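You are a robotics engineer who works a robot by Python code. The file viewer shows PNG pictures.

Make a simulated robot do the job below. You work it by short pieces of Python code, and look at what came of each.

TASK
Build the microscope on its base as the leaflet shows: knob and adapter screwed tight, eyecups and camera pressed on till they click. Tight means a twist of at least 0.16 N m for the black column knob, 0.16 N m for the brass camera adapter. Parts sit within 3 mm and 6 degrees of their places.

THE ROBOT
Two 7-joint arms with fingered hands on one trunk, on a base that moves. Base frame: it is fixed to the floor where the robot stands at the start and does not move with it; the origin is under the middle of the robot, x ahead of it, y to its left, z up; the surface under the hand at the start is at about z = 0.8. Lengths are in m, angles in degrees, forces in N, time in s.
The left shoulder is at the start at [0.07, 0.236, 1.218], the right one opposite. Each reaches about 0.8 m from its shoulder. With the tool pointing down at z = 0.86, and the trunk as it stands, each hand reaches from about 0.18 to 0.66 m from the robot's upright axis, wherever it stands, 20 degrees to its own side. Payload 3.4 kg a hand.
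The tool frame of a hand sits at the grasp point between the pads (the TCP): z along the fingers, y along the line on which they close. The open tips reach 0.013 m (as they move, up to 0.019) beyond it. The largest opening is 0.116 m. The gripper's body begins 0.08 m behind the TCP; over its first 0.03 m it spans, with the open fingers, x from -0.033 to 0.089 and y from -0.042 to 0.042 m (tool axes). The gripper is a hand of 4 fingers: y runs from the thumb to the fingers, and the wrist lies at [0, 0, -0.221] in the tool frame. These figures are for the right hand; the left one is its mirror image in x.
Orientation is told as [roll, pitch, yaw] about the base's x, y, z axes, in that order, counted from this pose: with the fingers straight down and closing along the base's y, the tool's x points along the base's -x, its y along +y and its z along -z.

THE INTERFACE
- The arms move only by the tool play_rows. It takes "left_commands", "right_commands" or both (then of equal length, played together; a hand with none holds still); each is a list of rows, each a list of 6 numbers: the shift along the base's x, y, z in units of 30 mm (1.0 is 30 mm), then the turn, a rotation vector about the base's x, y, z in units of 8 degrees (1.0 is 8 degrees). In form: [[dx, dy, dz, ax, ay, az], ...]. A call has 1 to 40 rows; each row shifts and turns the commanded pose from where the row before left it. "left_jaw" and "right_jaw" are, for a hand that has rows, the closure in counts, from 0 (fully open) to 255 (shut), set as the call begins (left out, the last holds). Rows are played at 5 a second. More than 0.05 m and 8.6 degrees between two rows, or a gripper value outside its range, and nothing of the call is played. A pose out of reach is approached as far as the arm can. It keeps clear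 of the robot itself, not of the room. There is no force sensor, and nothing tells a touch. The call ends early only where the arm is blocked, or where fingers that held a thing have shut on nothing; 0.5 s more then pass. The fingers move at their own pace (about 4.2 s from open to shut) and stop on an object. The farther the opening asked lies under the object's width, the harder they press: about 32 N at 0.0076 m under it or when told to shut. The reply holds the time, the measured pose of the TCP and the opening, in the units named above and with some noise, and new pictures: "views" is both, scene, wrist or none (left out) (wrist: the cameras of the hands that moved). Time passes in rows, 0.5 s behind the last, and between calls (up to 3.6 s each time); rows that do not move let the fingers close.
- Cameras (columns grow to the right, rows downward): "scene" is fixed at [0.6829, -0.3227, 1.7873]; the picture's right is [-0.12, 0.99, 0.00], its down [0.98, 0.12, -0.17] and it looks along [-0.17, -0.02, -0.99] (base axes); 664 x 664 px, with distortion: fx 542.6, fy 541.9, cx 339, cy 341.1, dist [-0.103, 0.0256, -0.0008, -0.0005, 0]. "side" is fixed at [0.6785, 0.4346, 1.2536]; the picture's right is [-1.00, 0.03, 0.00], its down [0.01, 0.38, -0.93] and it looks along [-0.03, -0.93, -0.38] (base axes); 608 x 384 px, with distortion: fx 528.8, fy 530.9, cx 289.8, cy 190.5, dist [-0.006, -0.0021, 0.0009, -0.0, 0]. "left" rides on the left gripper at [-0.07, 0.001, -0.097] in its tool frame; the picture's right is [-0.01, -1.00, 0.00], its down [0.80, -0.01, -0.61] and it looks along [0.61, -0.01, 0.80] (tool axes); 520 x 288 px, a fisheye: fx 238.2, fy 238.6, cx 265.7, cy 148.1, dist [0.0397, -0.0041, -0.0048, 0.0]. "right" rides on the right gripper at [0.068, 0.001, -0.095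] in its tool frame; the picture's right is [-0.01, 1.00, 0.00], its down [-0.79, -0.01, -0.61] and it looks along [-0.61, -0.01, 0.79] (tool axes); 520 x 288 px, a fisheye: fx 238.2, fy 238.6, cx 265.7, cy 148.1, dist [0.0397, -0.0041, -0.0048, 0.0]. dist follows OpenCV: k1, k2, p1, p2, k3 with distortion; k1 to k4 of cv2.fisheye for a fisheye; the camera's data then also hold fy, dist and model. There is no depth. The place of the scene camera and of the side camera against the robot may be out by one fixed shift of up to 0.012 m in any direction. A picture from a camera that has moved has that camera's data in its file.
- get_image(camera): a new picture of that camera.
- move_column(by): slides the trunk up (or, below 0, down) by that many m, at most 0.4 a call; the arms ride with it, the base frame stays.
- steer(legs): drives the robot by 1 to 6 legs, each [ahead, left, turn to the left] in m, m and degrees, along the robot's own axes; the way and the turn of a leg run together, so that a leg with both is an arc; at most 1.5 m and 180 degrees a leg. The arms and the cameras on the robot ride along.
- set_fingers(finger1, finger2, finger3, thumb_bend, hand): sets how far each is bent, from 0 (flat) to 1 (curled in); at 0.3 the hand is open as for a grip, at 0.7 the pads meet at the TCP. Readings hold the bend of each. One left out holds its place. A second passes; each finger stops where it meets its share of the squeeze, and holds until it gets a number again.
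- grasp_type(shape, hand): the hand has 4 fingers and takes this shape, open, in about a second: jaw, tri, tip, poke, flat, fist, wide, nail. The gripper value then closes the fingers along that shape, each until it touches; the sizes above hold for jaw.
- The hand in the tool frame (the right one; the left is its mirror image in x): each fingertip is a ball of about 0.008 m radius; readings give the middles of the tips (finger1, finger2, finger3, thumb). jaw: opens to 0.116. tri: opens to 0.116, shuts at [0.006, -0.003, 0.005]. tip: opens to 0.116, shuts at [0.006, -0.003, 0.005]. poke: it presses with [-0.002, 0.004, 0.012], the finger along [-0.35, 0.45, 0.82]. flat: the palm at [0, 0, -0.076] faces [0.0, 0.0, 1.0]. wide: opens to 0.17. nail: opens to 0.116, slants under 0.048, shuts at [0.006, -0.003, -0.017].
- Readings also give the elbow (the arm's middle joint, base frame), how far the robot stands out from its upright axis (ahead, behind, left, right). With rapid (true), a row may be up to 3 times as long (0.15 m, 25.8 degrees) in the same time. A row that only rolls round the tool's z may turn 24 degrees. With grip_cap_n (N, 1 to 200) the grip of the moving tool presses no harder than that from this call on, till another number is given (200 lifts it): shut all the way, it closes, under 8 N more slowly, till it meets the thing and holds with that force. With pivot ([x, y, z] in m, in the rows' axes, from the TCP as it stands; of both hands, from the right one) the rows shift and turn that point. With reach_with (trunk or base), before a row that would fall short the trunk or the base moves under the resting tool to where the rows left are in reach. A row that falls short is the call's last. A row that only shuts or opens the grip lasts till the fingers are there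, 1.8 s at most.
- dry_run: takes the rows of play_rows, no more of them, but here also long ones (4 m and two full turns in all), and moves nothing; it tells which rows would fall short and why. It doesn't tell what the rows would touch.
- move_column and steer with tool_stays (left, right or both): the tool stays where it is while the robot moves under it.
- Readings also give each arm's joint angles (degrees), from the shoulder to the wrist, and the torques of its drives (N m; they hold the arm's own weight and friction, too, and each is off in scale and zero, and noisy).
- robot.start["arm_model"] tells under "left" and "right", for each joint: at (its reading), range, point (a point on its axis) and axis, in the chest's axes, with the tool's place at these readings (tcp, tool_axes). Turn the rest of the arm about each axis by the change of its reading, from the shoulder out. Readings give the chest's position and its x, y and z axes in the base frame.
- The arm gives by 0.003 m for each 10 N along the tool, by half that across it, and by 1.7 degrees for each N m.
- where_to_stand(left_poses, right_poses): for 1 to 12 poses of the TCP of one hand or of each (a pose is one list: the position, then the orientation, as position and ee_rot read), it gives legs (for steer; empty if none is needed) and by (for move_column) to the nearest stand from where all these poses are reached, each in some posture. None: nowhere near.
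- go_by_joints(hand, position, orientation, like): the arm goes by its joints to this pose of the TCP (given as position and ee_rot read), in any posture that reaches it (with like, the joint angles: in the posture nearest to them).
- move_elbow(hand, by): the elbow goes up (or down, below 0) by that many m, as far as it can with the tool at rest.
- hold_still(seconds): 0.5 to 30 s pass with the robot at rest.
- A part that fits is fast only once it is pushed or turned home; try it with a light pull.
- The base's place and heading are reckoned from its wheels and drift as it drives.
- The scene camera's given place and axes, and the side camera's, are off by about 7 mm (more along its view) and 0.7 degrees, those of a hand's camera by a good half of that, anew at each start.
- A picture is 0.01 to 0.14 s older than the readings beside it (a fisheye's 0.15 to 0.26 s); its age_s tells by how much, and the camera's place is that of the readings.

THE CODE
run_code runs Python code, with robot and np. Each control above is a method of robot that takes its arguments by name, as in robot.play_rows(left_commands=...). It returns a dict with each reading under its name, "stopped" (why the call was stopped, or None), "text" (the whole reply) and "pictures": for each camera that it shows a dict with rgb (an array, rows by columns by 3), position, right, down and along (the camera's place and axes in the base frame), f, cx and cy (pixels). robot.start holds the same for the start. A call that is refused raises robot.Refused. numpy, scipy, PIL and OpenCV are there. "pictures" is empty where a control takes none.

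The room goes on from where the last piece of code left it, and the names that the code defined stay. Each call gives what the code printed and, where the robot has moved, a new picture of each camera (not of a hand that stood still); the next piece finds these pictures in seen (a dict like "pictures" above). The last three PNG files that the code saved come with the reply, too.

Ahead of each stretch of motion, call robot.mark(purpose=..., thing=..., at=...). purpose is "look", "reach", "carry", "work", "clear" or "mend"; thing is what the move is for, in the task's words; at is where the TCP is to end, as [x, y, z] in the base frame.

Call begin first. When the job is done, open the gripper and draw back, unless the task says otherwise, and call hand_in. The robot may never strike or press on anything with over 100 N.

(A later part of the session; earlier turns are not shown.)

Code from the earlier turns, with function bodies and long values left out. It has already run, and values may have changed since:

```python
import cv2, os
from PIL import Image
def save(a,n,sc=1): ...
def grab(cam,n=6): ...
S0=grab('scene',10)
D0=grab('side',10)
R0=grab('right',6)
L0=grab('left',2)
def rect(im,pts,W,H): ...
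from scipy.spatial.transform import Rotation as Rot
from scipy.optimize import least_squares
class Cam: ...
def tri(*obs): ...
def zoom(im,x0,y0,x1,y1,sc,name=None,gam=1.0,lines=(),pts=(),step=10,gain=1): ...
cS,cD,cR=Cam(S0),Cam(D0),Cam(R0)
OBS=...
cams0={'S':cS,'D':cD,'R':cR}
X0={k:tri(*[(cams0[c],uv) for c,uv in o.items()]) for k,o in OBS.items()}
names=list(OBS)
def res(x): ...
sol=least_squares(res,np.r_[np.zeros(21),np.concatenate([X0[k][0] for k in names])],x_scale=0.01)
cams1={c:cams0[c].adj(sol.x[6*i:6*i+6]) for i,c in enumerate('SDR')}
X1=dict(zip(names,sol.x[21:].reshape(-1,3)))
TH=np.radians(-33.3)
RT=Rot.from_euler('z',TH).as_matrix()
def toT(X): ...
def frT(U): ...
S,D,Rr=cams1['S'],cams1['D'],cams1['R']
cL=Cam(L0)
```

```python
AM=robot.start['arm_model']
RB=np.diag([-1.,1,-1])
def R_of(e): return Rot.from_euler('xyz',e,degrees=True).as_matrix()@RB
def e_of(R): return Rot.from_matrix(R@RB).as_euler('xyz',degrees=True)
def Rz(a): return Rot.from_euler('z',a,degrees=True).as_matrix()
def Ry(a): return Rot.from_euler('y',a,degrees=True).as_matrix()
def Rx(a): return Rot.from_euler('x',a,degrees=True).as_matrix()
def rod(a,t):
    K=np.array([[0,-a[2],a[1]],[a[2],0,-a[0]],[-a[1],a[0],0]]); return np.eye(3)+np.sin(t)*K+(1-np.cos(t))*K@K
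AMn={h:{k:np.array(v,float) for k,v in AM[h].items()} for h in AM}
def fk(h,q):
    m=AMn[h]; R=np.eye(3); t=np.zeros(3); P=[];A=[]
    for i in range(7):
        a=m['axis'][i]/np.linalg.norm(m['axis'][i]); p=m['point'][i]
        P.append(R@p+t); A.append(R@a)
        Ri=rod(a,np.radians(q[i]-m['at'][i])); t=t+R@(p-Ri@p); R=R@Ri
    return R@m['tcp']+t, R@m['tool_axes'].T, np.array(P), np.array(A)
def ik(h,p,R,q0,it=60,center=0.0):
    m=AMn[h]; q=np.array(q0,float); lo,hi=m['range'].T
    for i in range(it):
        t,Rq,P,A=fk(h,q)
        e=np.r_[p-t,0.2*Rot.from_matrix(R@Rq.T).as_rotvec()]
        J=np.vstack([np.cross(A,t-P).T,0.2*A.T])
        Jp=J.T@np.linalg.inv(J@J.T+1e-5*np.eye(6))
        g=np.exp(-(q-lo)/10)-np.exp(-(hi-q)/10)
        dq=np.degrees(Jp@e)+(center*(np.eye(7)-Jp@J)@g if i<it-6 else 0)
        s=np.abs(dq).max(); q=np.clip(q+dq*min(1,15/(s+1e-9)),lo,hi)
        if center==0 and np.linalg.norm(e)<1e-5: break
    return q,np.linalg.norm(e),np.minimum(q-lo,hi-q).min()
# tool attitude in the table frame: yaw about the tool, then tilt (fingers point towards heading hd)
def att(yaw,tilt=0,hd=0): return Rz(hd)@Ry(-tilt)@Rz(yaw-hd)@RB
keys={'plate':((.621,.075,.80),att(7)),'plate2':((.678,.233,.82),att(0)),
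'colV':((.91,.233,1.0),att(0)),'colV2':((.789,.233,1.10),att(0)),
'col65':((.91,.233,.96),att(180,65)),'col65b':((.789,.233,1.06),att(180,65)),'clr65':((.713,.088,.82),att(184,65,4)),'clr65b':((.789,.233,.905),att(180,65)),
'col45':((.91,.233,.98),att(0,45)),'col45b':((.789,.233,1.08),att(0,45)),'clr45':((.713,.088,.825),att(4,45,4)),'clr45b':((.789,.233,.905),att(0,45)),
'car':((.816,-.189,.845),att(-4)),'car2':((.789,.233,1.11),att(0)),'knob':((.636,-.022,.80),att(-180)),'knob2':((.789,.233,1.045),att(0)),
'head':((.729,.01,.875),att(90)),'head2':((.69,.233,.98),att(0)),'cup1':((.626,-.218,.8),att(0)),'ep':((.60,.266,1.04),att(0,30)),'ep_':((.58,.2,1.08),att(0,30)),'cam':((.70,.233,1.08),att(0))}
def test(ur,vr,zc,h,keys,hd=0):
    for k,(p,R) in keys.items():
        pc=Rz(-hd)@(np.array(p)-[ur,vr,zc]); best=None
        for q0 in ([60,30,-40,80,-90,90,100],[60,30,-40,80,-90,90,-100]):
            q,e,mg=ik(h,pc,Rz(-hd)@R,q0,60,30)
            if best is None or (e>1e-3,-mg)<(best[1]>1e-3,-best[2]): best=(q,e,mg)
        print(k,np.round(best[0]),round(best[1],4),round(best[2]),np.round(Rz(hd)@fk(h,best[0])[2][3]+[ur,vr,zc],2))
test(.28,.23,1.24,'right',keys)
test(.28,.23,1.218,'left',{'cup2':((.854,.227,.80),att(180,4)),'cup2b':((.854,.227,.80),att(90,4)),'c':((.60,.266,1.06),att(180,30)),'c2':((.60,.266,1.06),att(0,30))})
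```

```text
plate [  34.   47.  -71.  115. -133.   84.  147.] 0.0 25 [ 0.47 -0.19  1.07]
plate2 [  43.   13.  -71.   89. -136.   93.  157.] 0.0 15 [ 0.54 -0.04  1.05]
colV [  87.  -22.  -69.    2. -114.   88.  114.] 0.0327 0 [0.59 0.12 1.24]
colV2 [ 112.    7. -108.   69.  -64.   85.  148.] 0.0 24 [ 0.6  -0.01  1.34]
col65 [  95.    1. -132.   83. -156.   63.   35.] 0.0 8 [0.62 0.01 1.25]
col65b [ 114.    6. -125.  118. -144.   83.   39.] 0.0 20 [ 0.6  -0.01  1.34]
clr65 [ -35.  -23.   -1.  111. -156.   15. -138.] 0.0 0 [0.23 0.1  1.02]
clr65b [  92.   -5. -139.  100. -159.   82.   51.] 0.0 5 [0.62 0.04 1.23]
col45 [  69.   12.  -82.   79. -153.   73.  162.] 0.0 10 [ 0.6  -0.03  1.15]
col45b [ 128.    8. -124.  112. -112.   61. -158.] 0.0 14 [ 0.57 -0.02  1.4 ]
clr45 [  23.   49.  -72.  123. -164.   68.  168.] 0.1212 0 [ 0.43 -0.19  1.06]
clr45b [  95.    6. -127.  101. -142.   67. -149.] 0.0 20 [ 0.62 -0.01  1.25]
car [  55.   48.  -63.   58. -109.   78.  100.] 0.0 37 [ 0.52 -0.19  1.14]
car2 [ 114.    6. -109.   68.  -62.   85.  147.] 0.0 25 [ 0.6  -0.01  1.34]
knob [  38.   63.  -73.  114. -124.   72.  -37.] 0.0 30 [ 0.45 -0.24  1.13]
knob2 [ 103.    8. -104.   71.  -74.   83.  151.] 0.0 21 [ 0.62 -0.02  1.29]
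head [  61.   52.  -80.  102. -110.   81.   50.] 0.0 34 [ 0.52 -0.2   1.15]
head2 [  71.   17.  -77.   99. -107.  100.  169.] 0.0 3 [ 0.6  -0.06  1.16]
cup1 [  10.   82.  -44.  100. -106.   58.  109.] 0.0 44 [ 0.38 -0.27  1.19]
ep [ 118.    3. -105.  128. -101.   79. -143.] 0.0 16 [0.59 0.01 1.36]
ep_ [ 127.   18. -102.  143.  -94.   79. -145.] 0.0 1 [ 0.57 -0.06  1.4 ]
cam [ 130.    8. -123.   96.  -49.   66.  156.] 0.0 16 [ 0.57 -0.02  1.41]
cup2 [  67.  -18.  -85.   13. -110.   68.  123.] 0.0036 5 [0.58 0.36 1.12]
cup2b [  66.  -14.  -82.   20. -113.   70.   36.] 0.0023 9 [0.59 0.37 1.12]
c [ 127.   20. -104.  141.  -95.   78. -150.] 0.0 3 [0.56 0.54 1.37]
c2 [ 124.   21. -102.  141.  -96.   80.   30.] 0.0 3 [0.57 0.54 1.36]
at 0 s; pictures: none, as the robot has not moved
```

```python
src=r'''
from scipy.ndimage import map_coordinates
PAR={}
def par(n,v,s): 
    v=np.array(v,float); PAR[n]=dict(v=v.copy(),m=v.copy(),s=np.ones_like(v)*s)
def PV(n): return PAR[n]['v']
def rv(w):
    t=np.sqrt(w[0]**2+w[1]**2+w[2]**2); return np.eye(3) if t<1e-12 else rod(np.asarray(w)/t,t)
def rz(a): c,s=np.cos(a),np.sin(a); return np.array([[c,-s,0],[s,c,0],[0,0,1.]])
def ry(a): c,s=np.cos(a),np.sin(a); return np.array([[c,0,s],[0,1,0],[-s,0,c]])
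I3=np.eye(3); RY=np.array([[1,0,0],[0,0,1],[0,-1,0.]])
# primitive: kind, origin, R, (hx,hy)|r, h, hole, weight
def B(o,hx,hy,h,hole=0,w=1,R=I3,n=(12,12,12)): return dict(k='b',o=np.array(o,float),R=R,hx=hx,hy=hy,h=h,hole=hole,w=w,n=n)
def C(o,r,h,hole=0,w=1,R=I3,n=(40,8)): return dict(k='c',o=np.array(o,float),R=R,r=r,h=h,hole=hole,w=w,n=n)
DIM={}; MOD={}
def model(name,f,**d):
    MOD[name]=f; DIM[name]=list(d); par('d_'+name,[v[0]/1000 for v in d.values()],np.array([v[1]/1000 for v in d.values()]))
class NS: 
    def __init__(s,d): s.__dict__=d
def dims(name): return NS(dict(zip(DIM[name],PV('d_'+name))))
def prims(name): return MOD[name](dims(name))
_ub={}
def unitbox(n,flat):
    if (n,flat) not in _ub:
        P=[];T=[]
        for ax in range(3):
            if flat and ax==2: continue
            s=np.linspace(-1,1,n[ax]+4)[2:-2]; o=[a for a in range(3) if a!=ax]
            for a in (-1,1):
                for b in ((1,) if flat else (-1,1)):
                    p=np.zeros((len(s),3)); p[:,ax]=s; p[:,o[0]]=a; p[:,o[1]]=b; P.append(p); T.append(np.tile(I3[ax],(len(s),1)))
        P=np.vstack(P); P[:,2]=(P[:,2]+1)/2; _ub[(n,flat)]=(P,np.vstack(T))
    return _ub[(n,flat)]
def samples(pr,eye,tang=False):
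    PP=[];TT=[];WW=[]
    for p in pr:
        if p['w']==0: continue
        P=[];T=[]
        if p['k']=='b':
            u,t=unitbox(p['n'],p['h']==0); P.append(u*[p['hx'],p['hy'],p['h']]); T.append(t)
            if p['hole']: P.append(u*[p['hole'],p['hole'],p['h']]); T.append(t)
        else:
            a=np.arange(p['n'][0])*2*np.pi/p['n'][0]; u=np.c_[np.cos(a),np.sin(a),0*a]; t=np.c_[-u[:,1],u[:,0],0*a]
            for r in ([p['r'],p['hole']] if p['hole'] else [p['r']]):
                for z in ([0,p['h']] if p['h'] else [0]): P.append(u*r+[0,0,z]); T.append(t)
            if p['h'] and p['n'][1]:
                e=(eye-p['o'])@p['R']; a0=np.arctan2(e[1],e[0]); da=np.arccos(min(1,p['r']/np.hypot(e[0],e[1]))); z=np.linspace(0,1,p['n'][1]+2)[1:-1]*p['h']
                for b in (a0-da,a0+da): P.append(np.c_[0*z+p['r']*np.cos(b),0*z+p['r']*np.sin(b),z]); T.append(np.tile(I3[2],(len(z),1)))
        P=np.vstack(P); PP.append(P@p['R'].T+p['o'])
        if tang: TT.append(np.vstack(T)@p['R'].T); WW.append(np.full(len(P),p['w']))
    return (np.vstack(PP),np.vstack(TT),np.concatenate(WW)) if tang else np.vstack(PP)
def _slab(o,d,lo,hi):
    d=np.where(np.abs(d)<1e-9,1e-9,d); a=(lo-o)/d; b=(hi-o)/d; return np.minimum(a,b),np.maximum(a,b)
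def _sec(p,o,d,a,b):
    if p['k']=='b':
        x0,x1=_slab(o[:,0],d[:,0],-a,a); y0,y1=_slab(o[:,1],d[:,1],-b,b); return np.maximum(x0,y0),np.minimum(x1,y1)
    A=d[:,0]**2+d[:,1]**2+1e-12; Bq=o[:,0]*d[:,0]+o[:,1]*d[:,1]; Cq=o[:,0]**2+o[:,1]**2-a*a; Dq=Bq*Bq-A*Cq; s=np.sqrt(np.maximum(Dq,0))
    return (-Bq-s)/A,(-Bq+s)/A
def hidden(X,eye,pr,Ro,to,e=0.00005):
    H=np.zeros(len(X),bool); dd=eye-X; L=np.linalg.norm(dd,axis=1); dd=dd/L[:,None]
    for p in pr:
        if p['h']==0: continue
        R=Ro@p['R']; o=(X-(to+Ro@p['o']))@R; d=dd@R
        z0,z1=_slab(o[:,2],d[:,2],e,p['h']-e)
        a,b=_sec(p,o,d,*((p['hx']-e,p['hy']-e) if p['k']=='b' else (p['r']-e,0)))
        a=np.maximum(np.maximum(a,z0),0); b=np.minimum(np.minimum(b,z1),L); l=np.maximum(b-a,0)
        if p['hole']:
            c,f=_sec(p,o,d,p['hole']+e,p['hole']+e); l=l-np.maximum(np.minimum(b,f)-np.maximum(a,c),0)
        H|=l>0.0003
    return H
def caphid(X,eye,caps):
    H=np.zeros(len(X),bool); dd=eye-X; L=np.linalg.norm(dd,axis=1); dd=dd/L[:,None]
    for a,b,r in caps:
        for s in np.linspace(0,1,max(2,int(np.linalg.norm(b-a)/r*2)+1)):
            c=a+(b-a)*s-X; t=np.clip((c*dd).sum(1),0,L); H|=np.linalg.norm(c-dd*t[:,None],axis=1)<r
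    return H
TOOL={}   # key -> (R,t) in table frame, as read
def toolpose(k):
    R,t=TOOL[k]; x=PV(k); return rv(x[3:])@R,t+x[:3]
POSE0={}  # key -> nominal rotation
def pose(n,t,R,st,sr):
    POSE0[n]=R; par(n,np.r_[t,0,0,0],np.r_[np.ones(3)*st,np.radians(np.ones(3)*sr)])
def chain(ch):
    R=I3; t=np.zeros(3)
    for k in ch:
        if k in TOOL: Rk,tk=toolpose(k)
        else: x=PV(k); Rk,tk=rv(x[3:])@POSE0[k],x[:3]
        t=t+R@tk; R=R@Rk
    return R,t
CAM0={}
def camof(v):
    R,t=chain(v['cch']); c=CAM0[v['cam']]; o=Cam.__new__(Cam); o.__dict__=dict(c.__dict__); o.R=R; o.t=t; o.im=v['im']; return o
def handcaps(r,h,own=False):
    R=RT.T@R_of(r[h+'_ee_rot']); t=toT(r[h+'_position']); W=lambda p:t+R@np.array(p,float); caps=[]
    sx=1 if h=='right' else -1
    for tip,bx,sy in zip(np.array(r[h+'_fingertips']),sx*np.array([.019,-.019,-.019,.019]),[1,1,-1,-1]):
        k1=tip+[0,sy*.002,-.02]; b=np.array([bx,sy*.03,-.085]); m=(k1+b)/2; d=np.linalg.norm(k1-b)
        k2=m+[0,sy*np.sqrt(max(.041**2-d*d/4,0)),.004]
        caps+=[(W(tip),W(k1),.0105),(W(k1),W(k2),.014),(W(k2),W(b),.016)]
    if own:
        caps+=[(W([sx*.019,-.03,-.088]),W([sx*.019,.03,-.088]),.015)]; return caps
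    for x in (-.012,.012): caps+=[(W([x,-.022,-.10]),W([x,.022,-.10]),.028)]
    caps+=[(W([0,0,-.12]),W([0,0,-.221]),.042),(W([sx*.03,0,-.108]),W([sx*.076,0,-.105]),.018),(W([-sx*.04,0,-.1]),W([-sx*.04,0,-.11]),.02)]
    el=toT(r[h+'_elbow']); sh=toT(np.array(r['chest position'])+np.array([.067,-sx*.236,0])@np.array(r['chest axes']))
    caps+=[(W([0,0,-.221]),el,.056),(el,sh,.065)]
    return caps
def visible(v,j):
    c=camof(v); m,ch=v['objs'][j]; R,t=chain(ch); P,T,W=samples(prims(m),(c.t-t)@R,True); X=P@R.T+t; T=T@R.T
    ok=~caphid(X,c.t,v['caps'])
    for m2,ch2 in v['objs']:
        ok[ok]&=~hidden(X[ok],c.t,prims(m2),*chain(ch2))
    q=c.proj(X); Hh,Ww=v['im'].shape[:2]
    dc=(X-c.t)@c.R; ok&=(q[:,0]>4)&(q[:,0]<Ww-5)&(q[:,1]>4)&(q[:,1]<Hh-5)&(dc[:,2]>(0.3 if c.fish else 0.7)*np.linalg.norm(dc,axis=1))
    for (x0,y0,x1,y1) in v.get('mask',[]): ok&=~((q[:,0]>x0)&(q[:,0]<x1)&(q[:,1]>y0)&(q[:,1]<y1))
    tq=c.proj(X+T*1e-4)-q; tq/=np.linalg.norm(tq,axis=1,keepdims=True)+1e-12
    return np.where(ok)[0],q[ok],tq[ok],W[ok]
def measure(v,w=2.0,only=None,gmin=4):
    v.setdefault('meas',{})
    if 'ims' not in v: v['ims']=[cv2.GaussianBlur(np.ascontiguousarray(v['im'][...,i],dtype=np.float32),(0,0),0.5) for i in range(3)]; v['ims']=[__import__('scipy.ndimage').ndimage.spline_filter(a,3,output=np.float32) for a in v['ims']]
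    for j,(m,ch) in enumerate(v['objs']):
        if only is not None and m not in only and ch[-1] not in only: continue
        if m in v.get('skip',()) or ch[-1] in v.get('skip',()) or all(p['w']==0 for p in prims(m)): v['meas'].pop(j,None); continue
        idx,q,t,W=visible(v,j)
        if len(idx)<3: v['meas'].pop(j,None); continue
        n=np.c_[-t[:,1],t[:,0]]; s=np.arange(-w-.5,w+.51,.25)
        G=q[:,None,None]+n[:,None,None]*s[None,:,None,None]+t[:,None,None]*np.array([-1,0,1.])[None,None,:,None]
        pr=np.stack([map_coordinates(a,[G[...,1],G[...,0]],order=3,prefilter=False,mode='nearest').mean(2) for a in v['ims']],-1)
        dp=(pr[:,2:]-pr[:,:-2])*2; lum=dp@np.array([.3,.59,.11]); g=np.sqrt(lum**2+0.3*((dp-lum[...,None])**2).mean(-1)); ss=s[1:-1]
        pk=(g[:,1:-1]>=g[:,:-2])&(g[:,1:-1]>g[:,2:])&(g[:,1:-1]>gmin)
        sc=pk*np.sqrt(np.minimum(g[:,1:-1],30))*np.exp(-.5*(ss[1:-1]/(w*.7))**2); k=sc.argmax(1)+1; a=np.arange(len(k)); ok=sc.max(1)>0
        off=ss[k]+.25*.5*(g[a,k-1]-g[a,k+1])/(g[a,k-1]-2*g[a,k]+g[a,k+1]-1e-9)
        # edges of the same thing that lie close together blur into each other
        dq=q[:,None]-q[None]; dn=np.abs((dq*n[:,None]).sum(-1)); dt=np.abs((dq*t[:,None]).sum(-1))
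        near=((dn>0.7)&(dn<2.2)&(dt<2)).any(1)
        sg=np.sqrt(.3**2+(3/g[a,k].clip(1))**2)/W*np.where(near,3,1)
        if ok.sum()>=3: v['meas'][j]=(idx[ok],(q+n*off[:,None])[ok],n[ok],sg[ok])
        else: v['meas'].pop(j,None)
def _res(v,j,P=None):
    c=camof(v); m,ch=v['objs'][j]; R,t=chain(ch); idx,q,n,sg=v['meas'][j]
    if P is None: P=samples(prims(m),(c.t-t)@R)[idx]
    return ((c.proj(P@R.T+t)-q)*n).sum(1)/sg,P
EXTRA=[]  # (keys, fn)
def solve(views,free=None,it=3,verbose=False,cs=1.5):
    blocks=[(v,j,list(dict.fromkeys(list(v['cch'])+list(v['objs'][j][1])+['d_'+v['objs'][j][0]]))) for v in views for j in v.get('meas',{})]
    ks=list(dict.fromkeys([k for b in blocks for k in b[2]]+[k for e in EXTRA for k in e[0]]))
    if free is not None: ks=[k for k in ks if (free(k) if callable(free) else k in free)]
    ix={}; N=0
    for k in ks:
        a=np.where(PAR[k]['s']>0)[0]; ix[k]=(a,N+np.arange(len(a))); N+=len(a)
    for i in range(it):
        H=np.zeros((N,N)); g=np.zeros(N); tot=[]
        def add(keys,fn,r0,wt):
            J=[];I=[]
            for k in keys:
                if k not in ix: continue
                x=PAR[k]['v']
                for a,b in zip(*ix[k]):
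                    x[a]+=1e-6; J.append((fn(k)-r0)/1e-6); x[a]-=1e-6; I.append(b)
            if J: J=np.array(J); H[np.ix_(I,I)]+=(J*wt)@J.T; g[I]+=(J*wt)@r0
        for v,j,keys in blocks:
            if not any(k in ix for k in keys): continue
            r0,P=_res(v,j); tot.append(r0)
            add(keys,lambda k:_res(v,j,None if k[:2]=='d_' else P)[0],r0,1/(1+(r0/cs)**2)**(2 if cs<2 else 1))
        for keys,fn in EXTRA: r0=fn(); add(keys,lambda k:fn(),r0,np.ones(len(r0)))
        for k in ks:
            a,b=ix[k]; p=PAR[k]; H[b,b]+=1/p['s'][a]**2; g[b]+=(p['v']-p['m'])[a]/p['s'][a]**2
        dx=-np.linalg.solve(H,g)
        for k in ks: a,b=ix[k]; PAR[k]['v'][a]+=dx[b]
    sd=np.sqrt(np.diag(np.linalg.inv(H)))
    for k in ks: a,b=ix[k]; PAR[k]['sd']=np.zeros(len(PAR[k]['v'])); PAR[k]['sd'][a]=sd[b]
    if verbose and tot: tot=np.concatenate(tot); print('n',len(tot),'median |r|',round(np.median(np.abs(tot)),2),'outl',round((np.abs(tot)>3).mean(),2))
def fit(views,free=None,ws=(3,2,1.5),only=None,extra=(),it=3):
    for w in ws:
        for v in views: measure(v,w,only)
        solve(list(views)+list(extra),free,it,w==ws[-1],cs=1.8 if w<=2 else w)
def show(v,name,box=None,sc=None,gam=0.7,at=None,rad=60,dots=True):
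    c=camof(v); Hh,Ww=v['im'].shape[:2]
    if at is not None: q=c.proj(np.array(at,float)); box=(int(q[0]-rad),int(q[1]-rad),int(q[0]+rad),int(q[1]+rad))
    if box is None: box=(0,0,Ww,Hh)
    if sc is None: sc=min(1400/(box[2]-box[0]),1000/(box[3]-box[1]))
    o=zoom(v['im'],*box,sc,gam=gam,step=20 if sc<5 else 10)
    if dots:
      for j in range(len(v['objs'])):
        if all(p['w']==0 for p in prims(v['objs'][j][0])): continue
        for p in visible(v,j)[1]:
            p=((p-box[:2])*sc*16).astype(int); cv2.circle(o,(int(p[0]),int(p[1])),20,(255,0,255),-1,cv2.LINE_AA,4)
    if name: Image.fromarray(o).save(name)
    return o
def pd(*ms):
    for m in ms: print(m,' '.join('%s=%.2f(%.2f)'%(n,a*1000,b*1000) for n,a,b in zip(DIM[m],PV('d_'+m),PAR['d_'+m].get('sd',PAR['d_'+m]['s']))))
def pp(*chs):
    for ch in chs:
        R,t=chain(ch); print(ch,np.round(t*1000,2),np.round(Rot.from_matrix(R).as_euler('zyx',degrees=True)[::-1],2),'sd',np.round(PAR[ch[-1]].get('sd',np.zeros(6))*[1e3,1e3,1e3,57.3,57.3,57.3],2))
'''
open('tk.py','w').write(src); exec(src)
model('base',lambda d:[B([-.081,0,0],.109,.079,d.h-.0005,w=0),B([0,0,d.h],d.so,d.so,d.sh-d.h,d.si),B([d.px,0,d.h],d.pa,d.pb,0,n=(20,30,0))],h=(20,2),so=(22,2),si=(15,1),sh=(84,3),px=(-111,2),pa=(29,1),pb=(45,1))
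model('col',lambda d:[B([0,0,0],d.a,d.a,d.h,n=(12,12,50)),C([0,0,d.h],d.r,d.s,w=.5,n=(12,4))],a=(14.5,1),h=(227,0),r=(3,1),s=(10,2))
model('hold',lambda d:[B([0,0,0],d.a,d.a,d.h,n=(14,14,4))],a=(25,2),h=(18,3))
model('collar',lambda d:[B([0,0,0],d.a,d.a,d.h,d.i)],a=(21,1),h=(54,3),i=(15,1))
model('plate',lambda d:[B([0,0,0],d.a,d.b,d.h,n=(20,30,1))],a=(29,1),b=(45,1),h=(8,2))
model('car',lambda d:[B([0,0,0],d.a,d.a,d.h,d.i),B([(-d.a+d.bx)/2,0,0],(-d.bx-d.a)/2,d.bw,d.bh),C([d.kx,d.ky,d.kz],d.kr,d.kh,R=RY,w=.5,n=(30,4)),C([d.kx,-d.ky-d.kh,d.kz],d.kr,d.kh,R=RY,w=.5,n=(30,4)),C([d.rx,0,0],d.ro,d.rh,d.ri,n=(70,4))],
  a=(25,2),h=(65,4),i=(15,1),bx=(-73,4),bw=(21,2),bh=(65,4),kx=(-49,3),ky=(24,3),kz=(38,8),kr=(17,3),kh=(14,3),rx=(-108,4),ro=(37,2),rh=(16,3),ri=(29,2))
model('knob',lambda d:[C([0,0,d.z],d.r,d.h-d.z,n=(40,3))],r=(21,1),z=(5,3),h=(19,3))
model('ep',lambda d:[C([0,0,0],d.r0,d.z1,w=.7),C([0,0,d.z1],d.r1,d.z2-d.z1),C([0,0,d.z2],d.r2,d.z3-d.z2,n=(30,0)),C([0,0,d.z3],d.r3,0,n=(20,0))],r0=(15,2),z1=(20,3),r1=(17.5,2),z2=(48,3),r2=(13,2),z3=(54,3),r3=(8,1))
model('cup',lambda d:[C([0,0,0],d.r,d.h,d.i,n=(40,3))],r=(19,2),h=(14,3),i=(14,2))
model('adp',lambda d:[C([0,0,0],d.r,d.h),C([0,0,d.h],d.r2,d.h2,n=(30,2))],r=(17,2),h=(36,4),r2=(11,2),h2=(7,3))
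model('cam',lambda d:[C([0,0,d.z],d.r,d.h-d.z,w=.5),C([0,0,0],d.r2,d.z,w=.4,n=(30,0))],r=(24.5,2),z=(6,3),h=(40,3),r2=(17,3))
def mhead(d):
    Rt=ry(-d.t*1000*np.pi/180); L=[C([0,0,0],d.r,d.z1),B([(d.x0+d.x1)/2,0,d.z1],(d.x1-d.x0)/2,d.w,d.z2-d.z1,w=.4),C([d.sx,0,d.z2],d.sr,d.sh,n=(30,2)),B([d.bx,0,d.bz],d.ba,d.bw,d.bh,w=.3,n=(10,24,4))]
    for s in (-1,1):
        top=np.array([d.tx,s*d.ty,d.tz]); L+=[C(top-Rt[:,2]*d.tl,d.tr,d.tl,d.ti,R=Rt),C(top-Rt[:,2]*(d.tl+.025),d.tr,.025,R=Rt,w=0)]
    return L
model('head',mhead,r=(28,2),z1=(44,5),x0=(-33,6),x1=(33,6),w=(28,3),z2=(96,4),sx=(14,6),sr=(12,2),sh=(8,2),bx=(-35,8),bz=(75,6),ba=(17,5),bw=(52,4),bh=(18,5),tx=(-52,8),ty=(33,3),tz=(120,6),tl=(22,4),tr=(19,2),ti=(15.5,2),t=(28,5))
model('leaf',lambda d:[B([0,0,0],.002,.215,.305,R=ry(np.radians(30)),w=0)],a=(1,0))
for a,b in [((281.7,342.3),(274.6,153.8)),((257,374),(256.5,177))]: print(toT(tri((S,a),(Rr,b))[0]))
print(toT(S.onz((232,307.3),.803)))
pose('tab',[0,0,.787],I3,[0,0,.01],0)
for c,k in ((cS,'S'),(cD,'D')):
    CAM0[k]=c; pose('c'+k,toT(c.t),RT.T@c.R,.012,.8); i='SDR'.index(k); PV('c'+k)[:3]+=toT(sol.x[6*i:6*i+3]); PV('c'+k)[3:]=toT(sol.x[6*i+3:6*i+6])
r0=robot.start
def addtool(r,h,key,st=.0003,sr=.07):
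    TOOL[key]=(RT.T@R_of(r[h+'_ee_rot']),toT(r[h+'_position'])); par(key,np.zeros(6),np.r_[np.ones(3)*st,np.radians(np.ones(3)*sr)])
for h,c,k in (('right',cR,'R'),('left',cL,'L')):
    CAM0[k]=c; Rt=R_of(r0[h+'_ee_rot']); print(Rt.T@(c.t-r0[h+'_position']),Rt.T@c.R); pose('c'+k,Rt.T@(c.t-r0[h+'_position']),Rt.T@c.R,.003,.4)
addtool(r0,'right','t0R')
WORLD={}
def put(n,m,u,v,yaw,round_=False):
    pose('p_'+n,[u,v,0],Rz(yaw),[.01,.01,0],[0,0,0 if round_ else 5]); WORLD[n]=(m,('tab','p_'+n))
put('base','base',.7889,.2332,0); put('col','col',.9096,.2335,0.6); put('hold','hold',.9096,.2335,0.6); put('collar','collar',.7134,.0881,3.5); put('plate','plate',.6206,.0755,7.6)
put('car','car',.8156,-.1887,-4); put('knob','knob',.6358,-.0224,0,1); put('ep1','ep',.6258,-.1471,0,1); put('ep2','ep',.6195,-.079,0,1); put('cup1','cup',.6261,-.2176,0,1); put('cup2','cup',.8539,.2273,0,1)
put('adp','adp',.7347,-.1063,0,1); put('cam','cam',.7863,.0992,0,1); put('head','head',.7295,.008,91.5); put('leaf','leaf',.866,-.066,1)
PAR['p_col']['s'][2]=.005
def mkview(cam,im,r,tk=None,world=None):
    caps=[]
    for h in ('left','right'): caps+=handcaps(r,h,own=(cam==h[0].upper()))
    return dict(cam=cam,im=np.asarray(im,np.float32),cch=(tk,'c'+cam) if cam in 'RL' else ('c'+cam,),objs=list((world or WORLD).values()),caps=caps)
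V0=[mkview('S',S0['rgb'],r0),mkview('D',D0['rgb'],r0),mkview('R',R0['rgb'],r0,'t0R')]
show(V0[0],'a.png',(160,245,490,605)); show(V0[1],'b.png',(100,120,430,350)); show(V0[2],'c.png',(170,30,370,230))
```

```text
[ 0.6993 -0.0531  0.9114]
[ 0.7646 -0.0496  0.9119]
[ 0.7051 -0.188   0.803 ]
[ 0.0682  0.0015 -0.0956] [[-0.0105 -0.7951 -0.6064]
 [ 0.9999 -0.0085 -0.0063]
 [-0.0001 -0.6065  0.7951]]
[-0.0706  0.0008 -0.0981] [[-0.0082  0.7957  0.6057]
 [-1.     -0.0081 -0.003 ]
 [ 0.0025 -0.6057  0.7957]]
at 0 s; pictures: a.png, b.png, c.png
```

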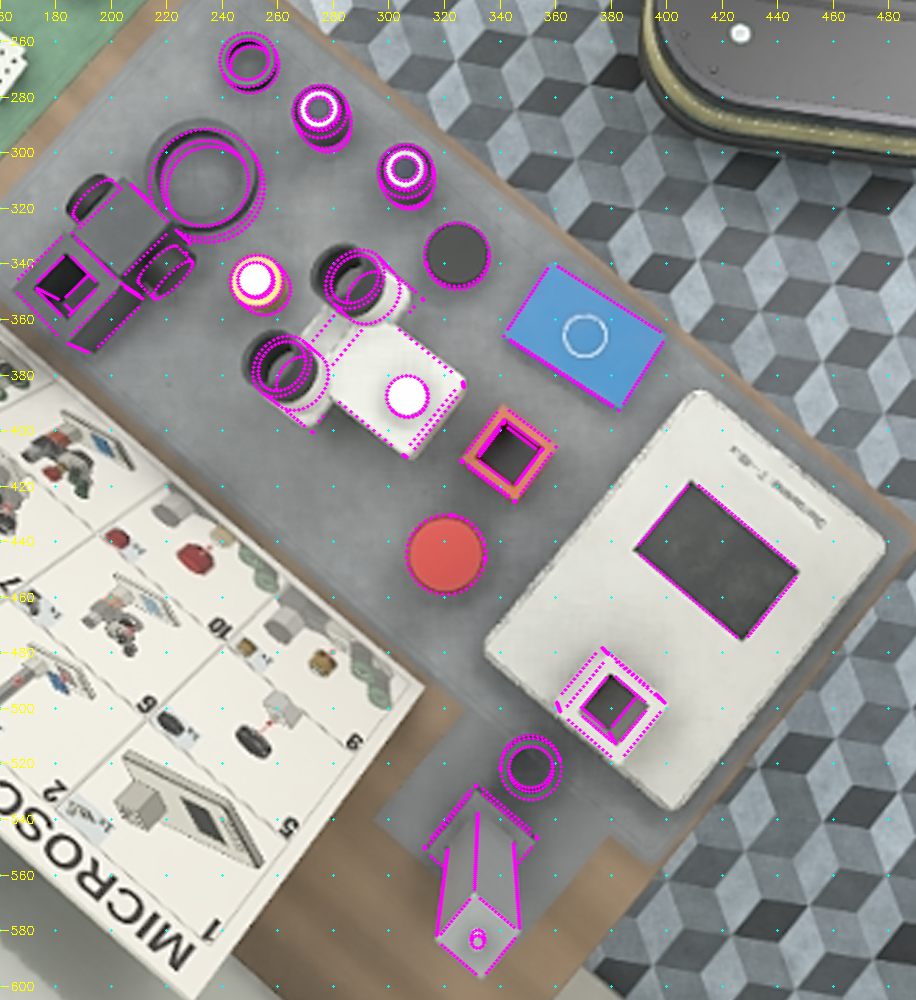

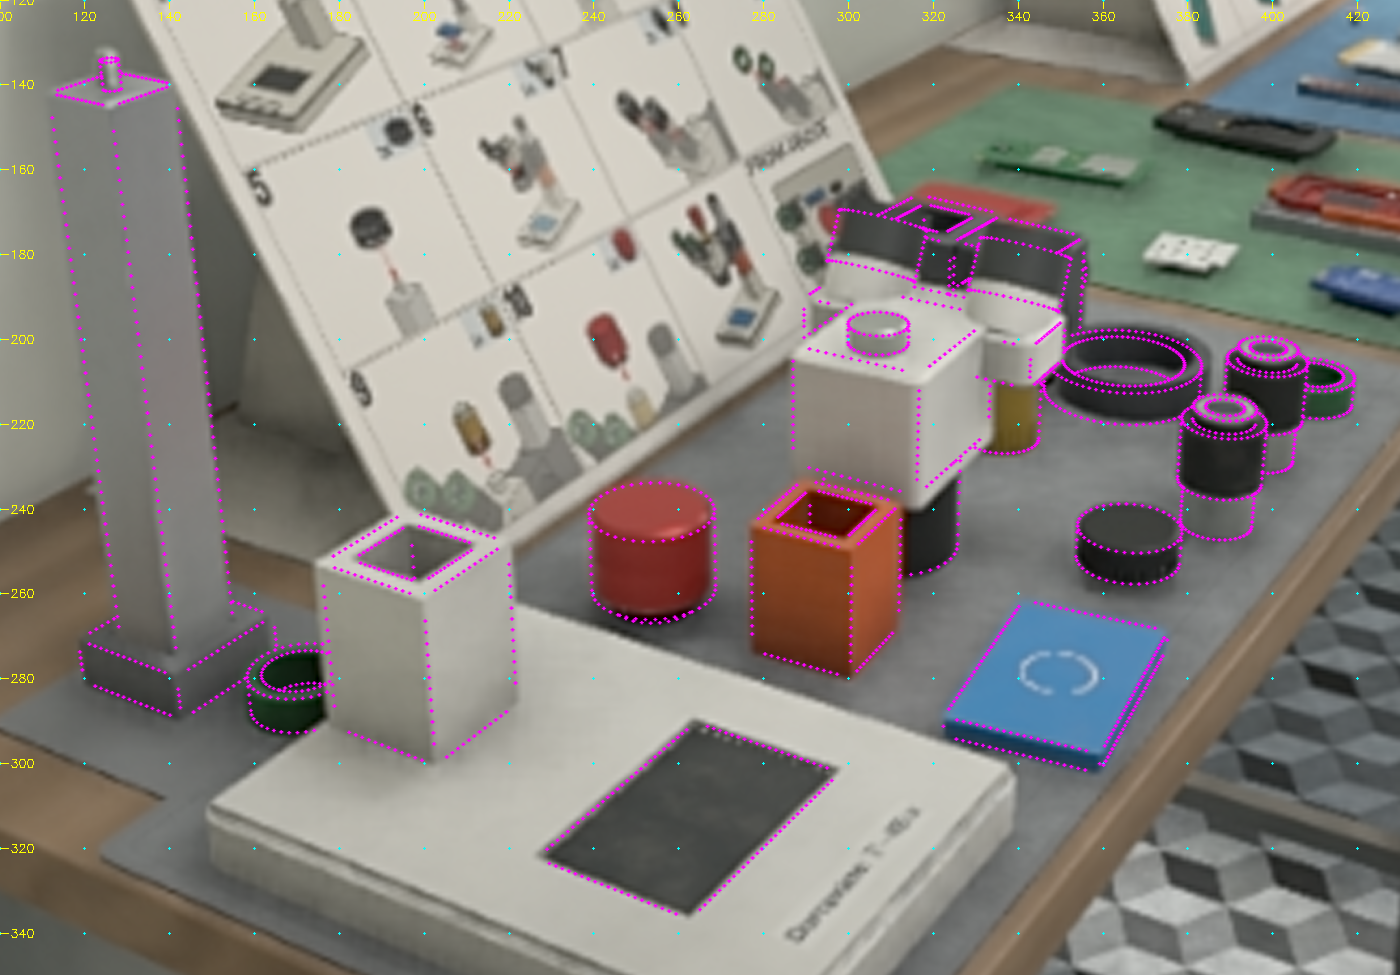

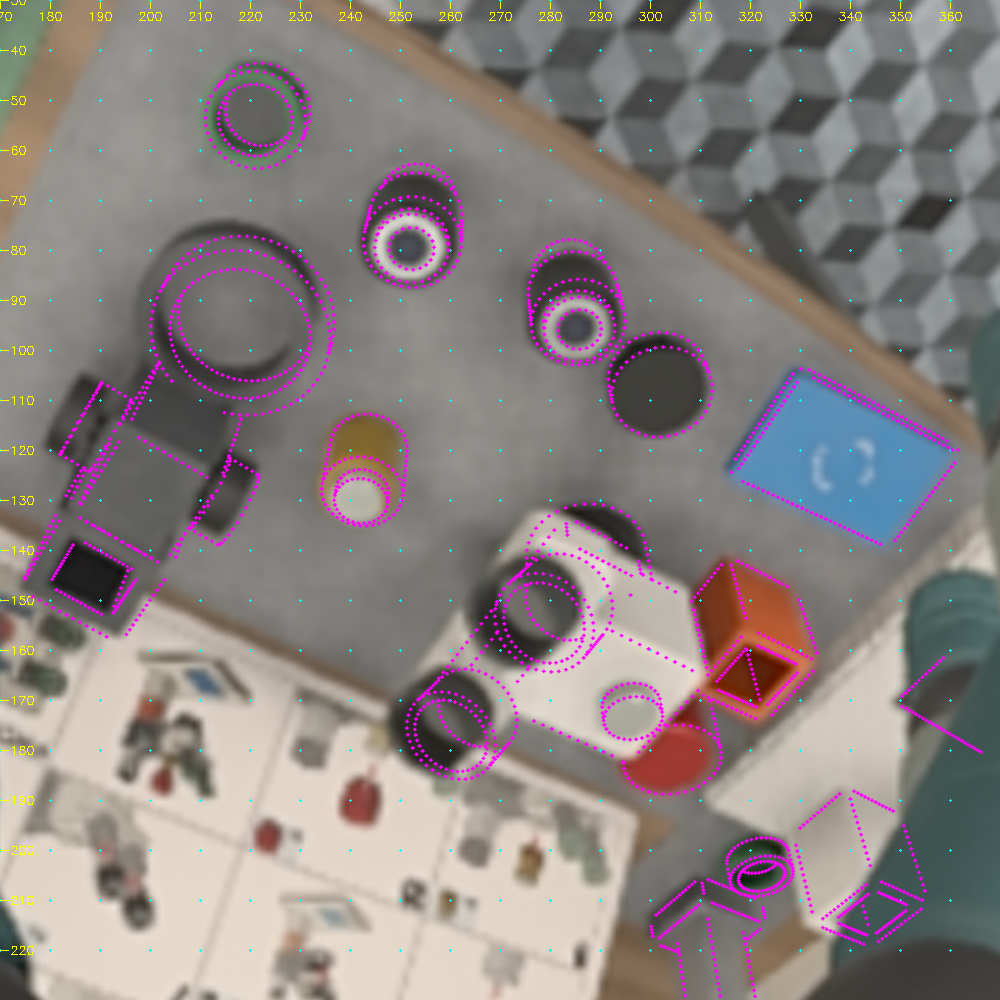

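```python
def setd(m,**k):
    for n,x in k.items():
        i=DIM[m].index(n); p=PAR['d_'+m]
        if isinstance(x,tuple): p['s'][i]=x[1]/1000; x=x[0]
        p['v'][i]=p['m'][i]=x/1000
put('car','car',.8156,-.1887,-0.4); setd('car',rx=-110.5); setd('head',tx=-59,tz=124,x1=36,z1=40); put('head','head',.7300,.008,92.5)
V0[2]['mask']=[(332,142,520,288)]
fit(V0,ws=(2.5,2,1.5,1.5))
pd(*[m for m in MOD if m!='leaf']); pp(('tab',),*[w[1] for w in WORLD.values()])
for k in ('cS','cD','cR'): print(k,PV(k)-PAR[k]['m'])
show(V0[0],'a.png',(160,245,400,465)); show(V0[1],'b.png',(230,150,430,310)); show(V0[2],'c.png',(170,30,370,230))
```

```text
n 6695 median |r| 0.27 outl 0.0
n 6693 median |r| 0.26 outl 0.0
base h=21.61(0.18) so=23.18(0.12) si=14.99(0.10) sh=84.91(0.43) px=-110.12(0.54) pa=29.02(0.15) pb=45.00(0.23)
col a=14.81(0.08) h=227.00(0.00) r=3.42(0.26) s=12.18(0.93)
hold a=24.14(0.15) h=19.60(0.21)
collar a=21.16(0.11) h=54.83(0.30) i=15.21(0.10)
plate a=29.00(0.15) b=45.23(0.23) h=8.69(0.15)
car a=24.92(0.13) h=64.59(0.37) i=14.91(0.10) bx=-75.17(0.41) bw=21.56(0.16) bh=62.99(0.38) kx=-50.21(0.39) ky=26.39(0.37) kz=37.39(0.56) kr=17.10(0.27) kh=15.11(0.41) rx=-110.39(0.54) ro=36.94(0.19) rh=19.23(0.19) ri=29.20(0.16)
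knob r=20.81(0.12) z=6.06(0.23) h=19.96(0.19)
ep r0=12.92(0.23) z1=21.63(0.23) r1=17.56(0.10) z2=48.86(0.38) r2=12.10(0.09) z3=53.94(0.34) r3=7.89(0.11)
cup r=18.91(0.12) h=14.43(0.22) i=14.16(0.10)
adp r=16.14(0.11) h=36.50(0.41) r2=10.12(0.11) h2=7.88(0.54)
cam r=22.93(0.17) z=7.79(0.50) h=41.28(0.38) r2=18.18(0.98)
head r=27.99(0.21) z1=38.50(0.71) x0=-39.41(0.61) x1=33.75(0.51) w=28.57(0.22) z2=94.20(0.49) sx=12.36(0.36) sr=11.12(0.09) sh=10.74(0.23) bx=-42.42(0.57) bz=73.30(0.78) ba=18.63(0.44) bw=52.37(0.42) bh=17.88(0.82) tx=-62.49(0.47) ty=31.92(0.17) tz=122.99(0.63) tl=24.89(0.20) tr=17.94(0.11) ti=16.15(0.18) t=31.40(0.38)
('tab',) [  0.     0.   790.62] [-0.  0.  0.] sd [0.  0.  3.5 0.  0.  0. ]
('tab', 'p_base') [789.57 232.66 790.62] [-0.    0.    0.32] sd [2.46 2.49 0.   0.   0.   0.26]
('tab', 'p_col') [909.66 232.92 790.04] [-0.    0.    1.27] sd [2.71 2.71 1.11 0.   0.   0.34]
('tab', 'p_hold') [909.72 233.01 790.62] [-0.    0.    0.33] sd [2.71 2.71 0.   0.   0.   0.44]
('tab', 'p_collar') [713.88  88.15 790.62] [-0.   0.   3.2] sd [2.1  2.1  0.   0.   0.   0.32]
('tab', 'p_plate') [621.66  75.49 790.62] [-0.  0.  8.] sd [2.03 2.05 0.   0.   0.   0.29]
('tab', 'p_car') [ 816.09 -187.61  790.62] [-0.    0.   -0.24] sd [2.26 2.24 0.   0.   0.   0.26]
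('tab', 'p_knob') [636.74 -21.92 790.62] [-0.  0.  0.] sd [1.96 1.96 0.   0.   0.   0.  ]
('tab', 'p_ep1') [ 626.69 -146.32  790.62] [-0.  0.  0.] sd [2.01 2.01 0.   0.   0.   0.  ]
('tab', 'p_ep2') [620.37 -78.58 790.62] [-0.  0.  0.] sd [1.96 1.96 0.   0.   0.   0.  ]
('tab', 'p_cup1') [ 627.03 -216.91  790.62] [-0.  0.  0.] sd [2.11 2.12 0.   0.   0.   0.  ]
('tab', 'p_cup2') [854.61 227.13 790.62] [-0.  0.  0.] sd [2.57 2.58 0.   0.   0.   0.  ]
('tab', 'p_adp') [ 735.32 -105.46  790.62] [-0.  0.  0.] sd [2.05 2.04 0.   0.   0.   0.  ]
('tab', 'p_cam') [787.68  98.05 790.62] [-0.  0.  0.] sd [2.22 2.21 0.   0.   0.   0.  ]
('tab', 'p_head') [730.14   9.78 790.62] [-0.    0.   93.15] sd [2.04 2.06 0.   0.   0.   0.27]
('tab', 'p_leaf') [866.   -66.   790.62] [-0.  0.  1.] sd [0. 0. 0. 0. 0. 0.]
cS [ 0.0037  0.0009 -0.0098  0.0057 -0.0002  0.0037]
cD [ 0.0082 -0.0021 -0.0145  0.0026  0.0043 -0.0121]
cR [ 0.0014  0.0007 -0.0012  0.0004 -0.0078 -0.0056]
at 0 s; pictures: a.png, b.png, c.png
```

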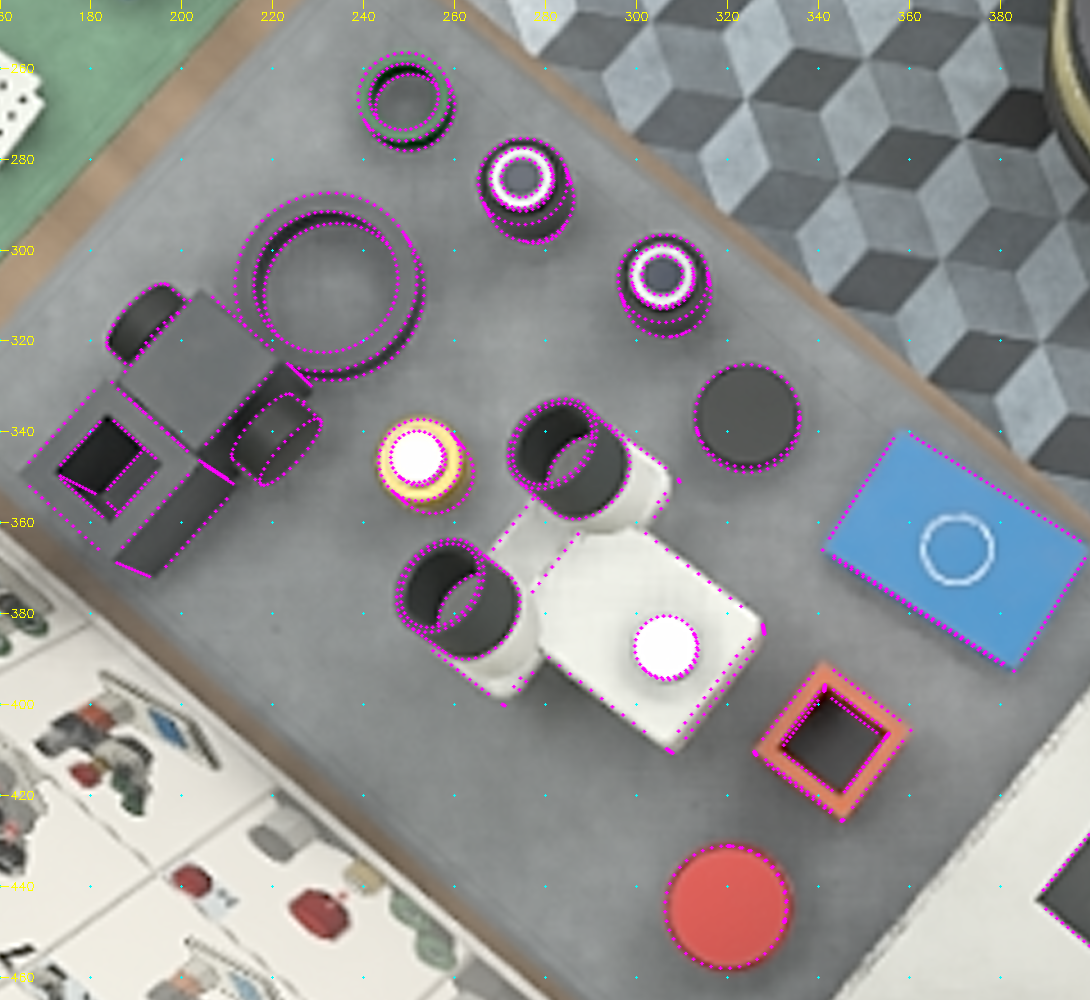

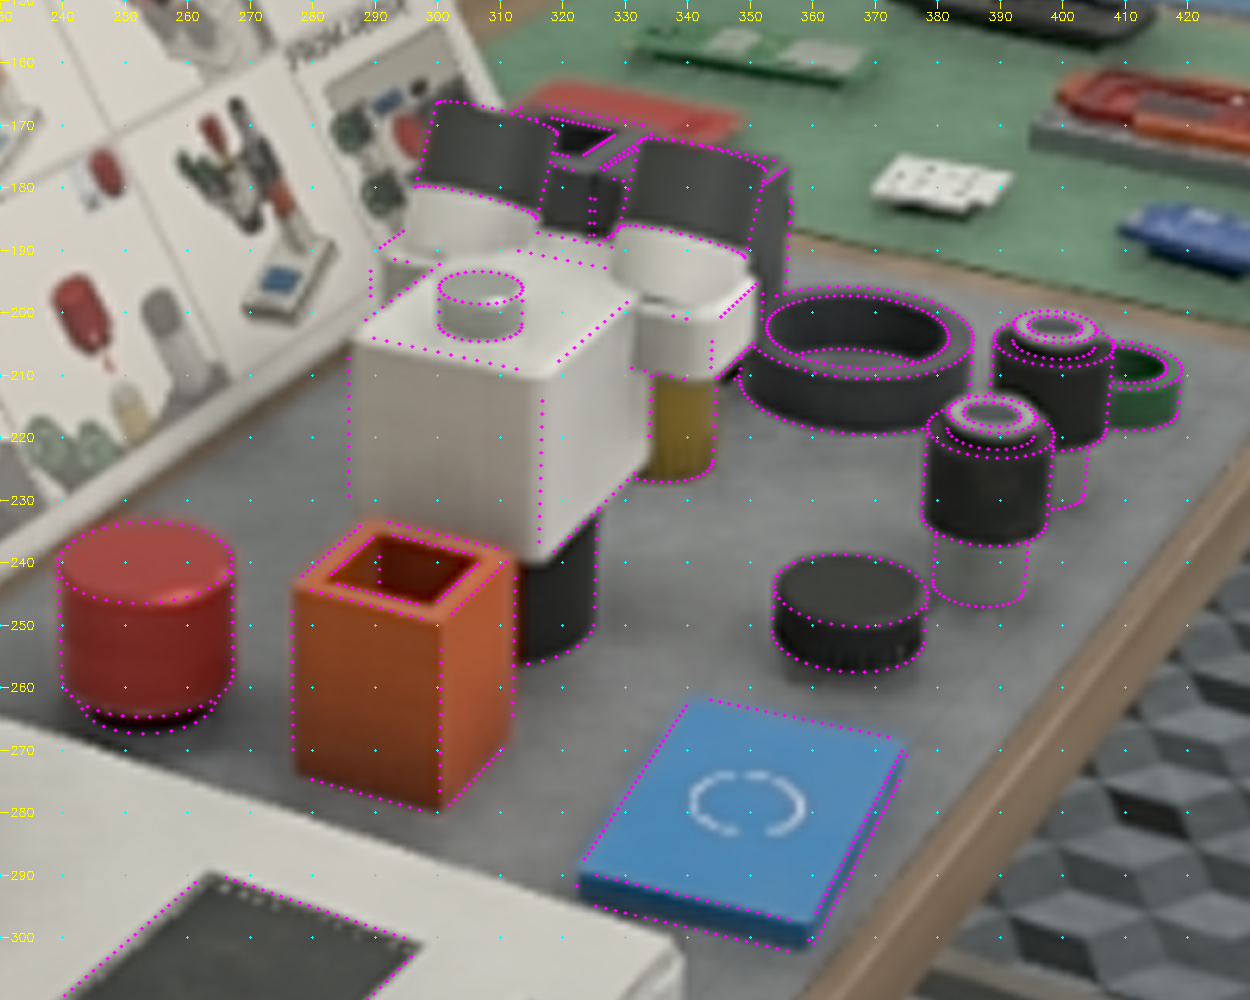

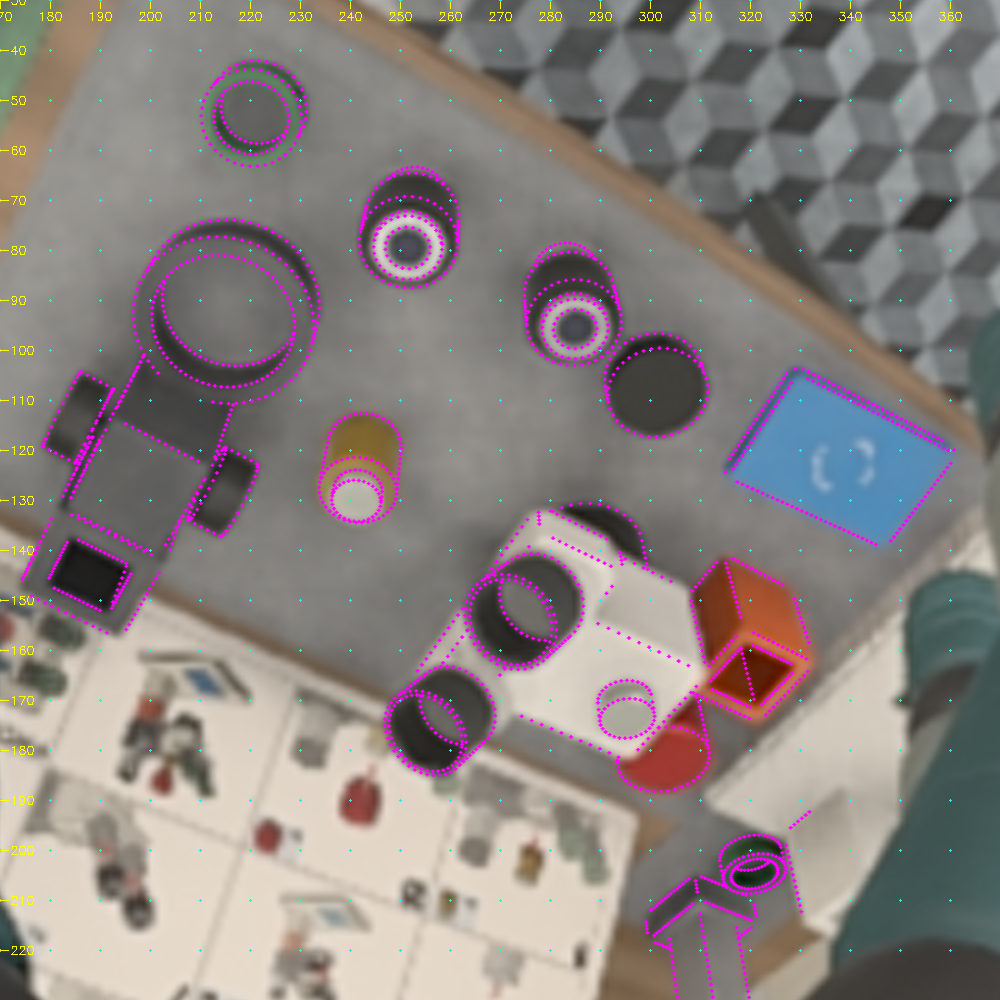

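```python
pose('drift0',[0,0,0],I3,[0,0,0],[0,0,0])
V0[2]['cch']=('drift0','t0R','cR')
def tipT(r,h,i): return toT(np.array(r[h+'_position'])+R_of(r[h+'_ee_rot'])@np.array(r[h+'_fingertips'][i]))
for h in ('left','right'):
    for i in range(4): print(h,i,camof(V0[0]).proj(tipT(r0,h,i)),camof(V0[1]).proj(tipT(r0,h,i)))
tipobs=[(1,'left',0,(527,201.5)),(1,'left',1,(573.5,201.5)),(1,'left',3,(467.5,148.7)),(1,'left',2,(504,148.7)),(0,'left',2,(541.5,276)),(0,'left',3,(539.5,303)),(0,'right',0,(326,159.5)),(0,'right',1,(322,185.5)),(0,'right',2,(221.5,174.5))]
tipX=np.array([tipT(r0,h,i) for _,h,i,_ in tipobs])
def tipres():
    R,t=chain(('drift0',)); cs=[camof(V0[0]),camof(V0[1])]
    return np.concatenate([cs[o[0]].proj(R@X+t)-o[3] for o,X in zip(tipobs,tipX)])/1.0
EXTRA.append((['cS','cD','drift0'],tipres))
solve(V0,it=4,verbose=True); print(tipres()); pp(('tab',),*[WORLD[k][1] for k in ('base','plate','cup2','col')]); pd('base','col')
S=camof(V0[0]); D=camof(V0[1])
for z in (1.1,1.2,1.3): print('chest',z,S.onz([(500,55),(560,90),(660,98)],z))
print('back leg',[toT(frT(D.t+D.ray(p)[0]*(0.28-D.t[1])/D.ray(p)[0][1])) for p in [(62,330),(92,340)]])
keys2={'plate':((.621,.075,.805),att(188)),'plate2':((.679,.233,.825),att(180)),'col':((.91,.233,.92),att(180,65)),'aside':((.80,.10,1.05),att(180,65)),'sock':((.789,.233,.94),att(180,65)),'clr':((.713,.088,.822),att(183,65,3)),'clrtop':((.789,.233,1.09),att(180,65)),'car':((.816,-.188,.845),att(180)),'car2':((.789,.233,1.11),att(180))}
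test(.31,.21,1.218,'right',keys2)
test(.31,.21,1.218,'left',{'cup2':((.8546,.227,.806),att(0)),'w':((.85,.42,1.0),att(0))})
```

```text
left 0 [639.4776 310.0494] [539.217  191.3006]
left 1 [640.616 283.051] [588.3814 191.2342]
left 2 [546.46   269.6401] [513.9902 140.1971]
left 3 [545.9269 297.477 ] [476.2039 140.3713]
right 0 [329.6395 153.258 ] [496.3262  45.038 ]
right 1 [326.055  180.2028] [471.7365  45.1562]
right 2 [223.8673 169.1459] [444.2214  35.6938]
right 3 [228.5915 142.4473] [465.7005  35.6573]
n 6693 median |r| 0.26 outl 0.0
[-1.0009 -0.305   1.141  -0.2767 -0.0131 -0.1597  1.0008 -0.307  -0.5854 -0.4724  0.6386  0.1677  0.4382 -0.1545  0.6795  0.5897  0.1756  0.0683]
('tab',) [  0.     0.   800.71] [-0.  0.  0.] sd [0.  0.  0.8 0.  0.  0. ]
('tab', 'p_base') [781.44 234.63 800.71] [-0.    0.    0.66] sd [0.88 0.97 0.   0.   0.   0.11]
('tab', 'p_plate') [614.8   76.77 800.71] [-0.    0.    8.33] sd [0.56 0.7  0.   0.   0.   0.17]
('tab', 'p_cup2') [846.39 229.49 800.71] [-0.  0.  0.] sd [1.01 1.03 0.   0.   0.   0.  ]
('tab', 'p_col') [901.3  235.61 799.69] [-0.    0.    1.62] sd [1.12 1.09 0.53 0.   0.   0.24]
base h=21.60(0.16) so=23.13(0.06) si=14.96(0.07) sh=84.78(0.24) px=-109.93(0.25) pa=28.96(0.08) pb=44.91(0.12)
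col a=14.78(0.04) h=227.00(0.00) r=3.40(0.27) s=12.16(0.94)
chest 1.1 [[ 0.1794 -0.0649  1.1   ]
 [ 0.1661  0.0356  1.1   ]
 [ 0.0706  0.155   1.1   ]]
chest 1.2 [[ 0.2618 -0.0397  1.2   ]
 [ 0.2504  0.0462  1.2   ]
 [ 0.1688  0.1482  1.2   ]]
chest 1.3 [[ 0.3442 -0.0145  1.3   ]
 [ 0.3347  0.0568  1.3   ]
 [ 0.2671  0.1413  1.3   ]]
back leg [array([1.0737, 0.28  , 0.6622]), array([0.9921, 0.28  , 0.674 ])]
plate [  54.   48.  -93.  123. -126.   79.  -19.] 0.0 21 [ 0.54 -0.21  1.1 ]
plate2 [  69.   13.  -99.   95. -112.   79.   -4.] 0.0 36 [ 0.63 -0.06  1.12]
col [  93.   -3. -133.   84. -156.   68.   38.] 0.0 8 [0.65 0.01 1.21]
aside [ 119.   31. -133.  137. -157.   81.   35.] 0.0 7 [ 0.6  -0.15  1.32]
sock [ 100.   -5. -132.  109. -152.   88.   48.] 0.0 12 [0.65 0.02 1.25]
clr [ -45.  -23.    1.  118. -131.   22.  172.] 0.1062 0 [0.22 0.08 1.02]
clrtop [ 121.    5. -117.  121. -134.   86.   37.] 0.0 23 [ 0.62 -0.02  1.35]
car [  58.   58.  -71.   75. -104.   78.  -74.] 0.0 37 [ 0.52 -0.24  1.14]
car2 [ 116.    6. -104.   73.  -62.   87.  -27.] 0.0 28 [ 0.63 -0.03  1.33]
cup2 [  67.   -1.  -88.   42. -107.   75.  -45.] 0.0 22 [0.63 0.41 1.11]
w [ 96.  40. -99.  82. -84.  86. -48.] 0.0 29 [0.6  0.6  1.24]
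at 0 s; pictures: none, as the robot has not moved
```

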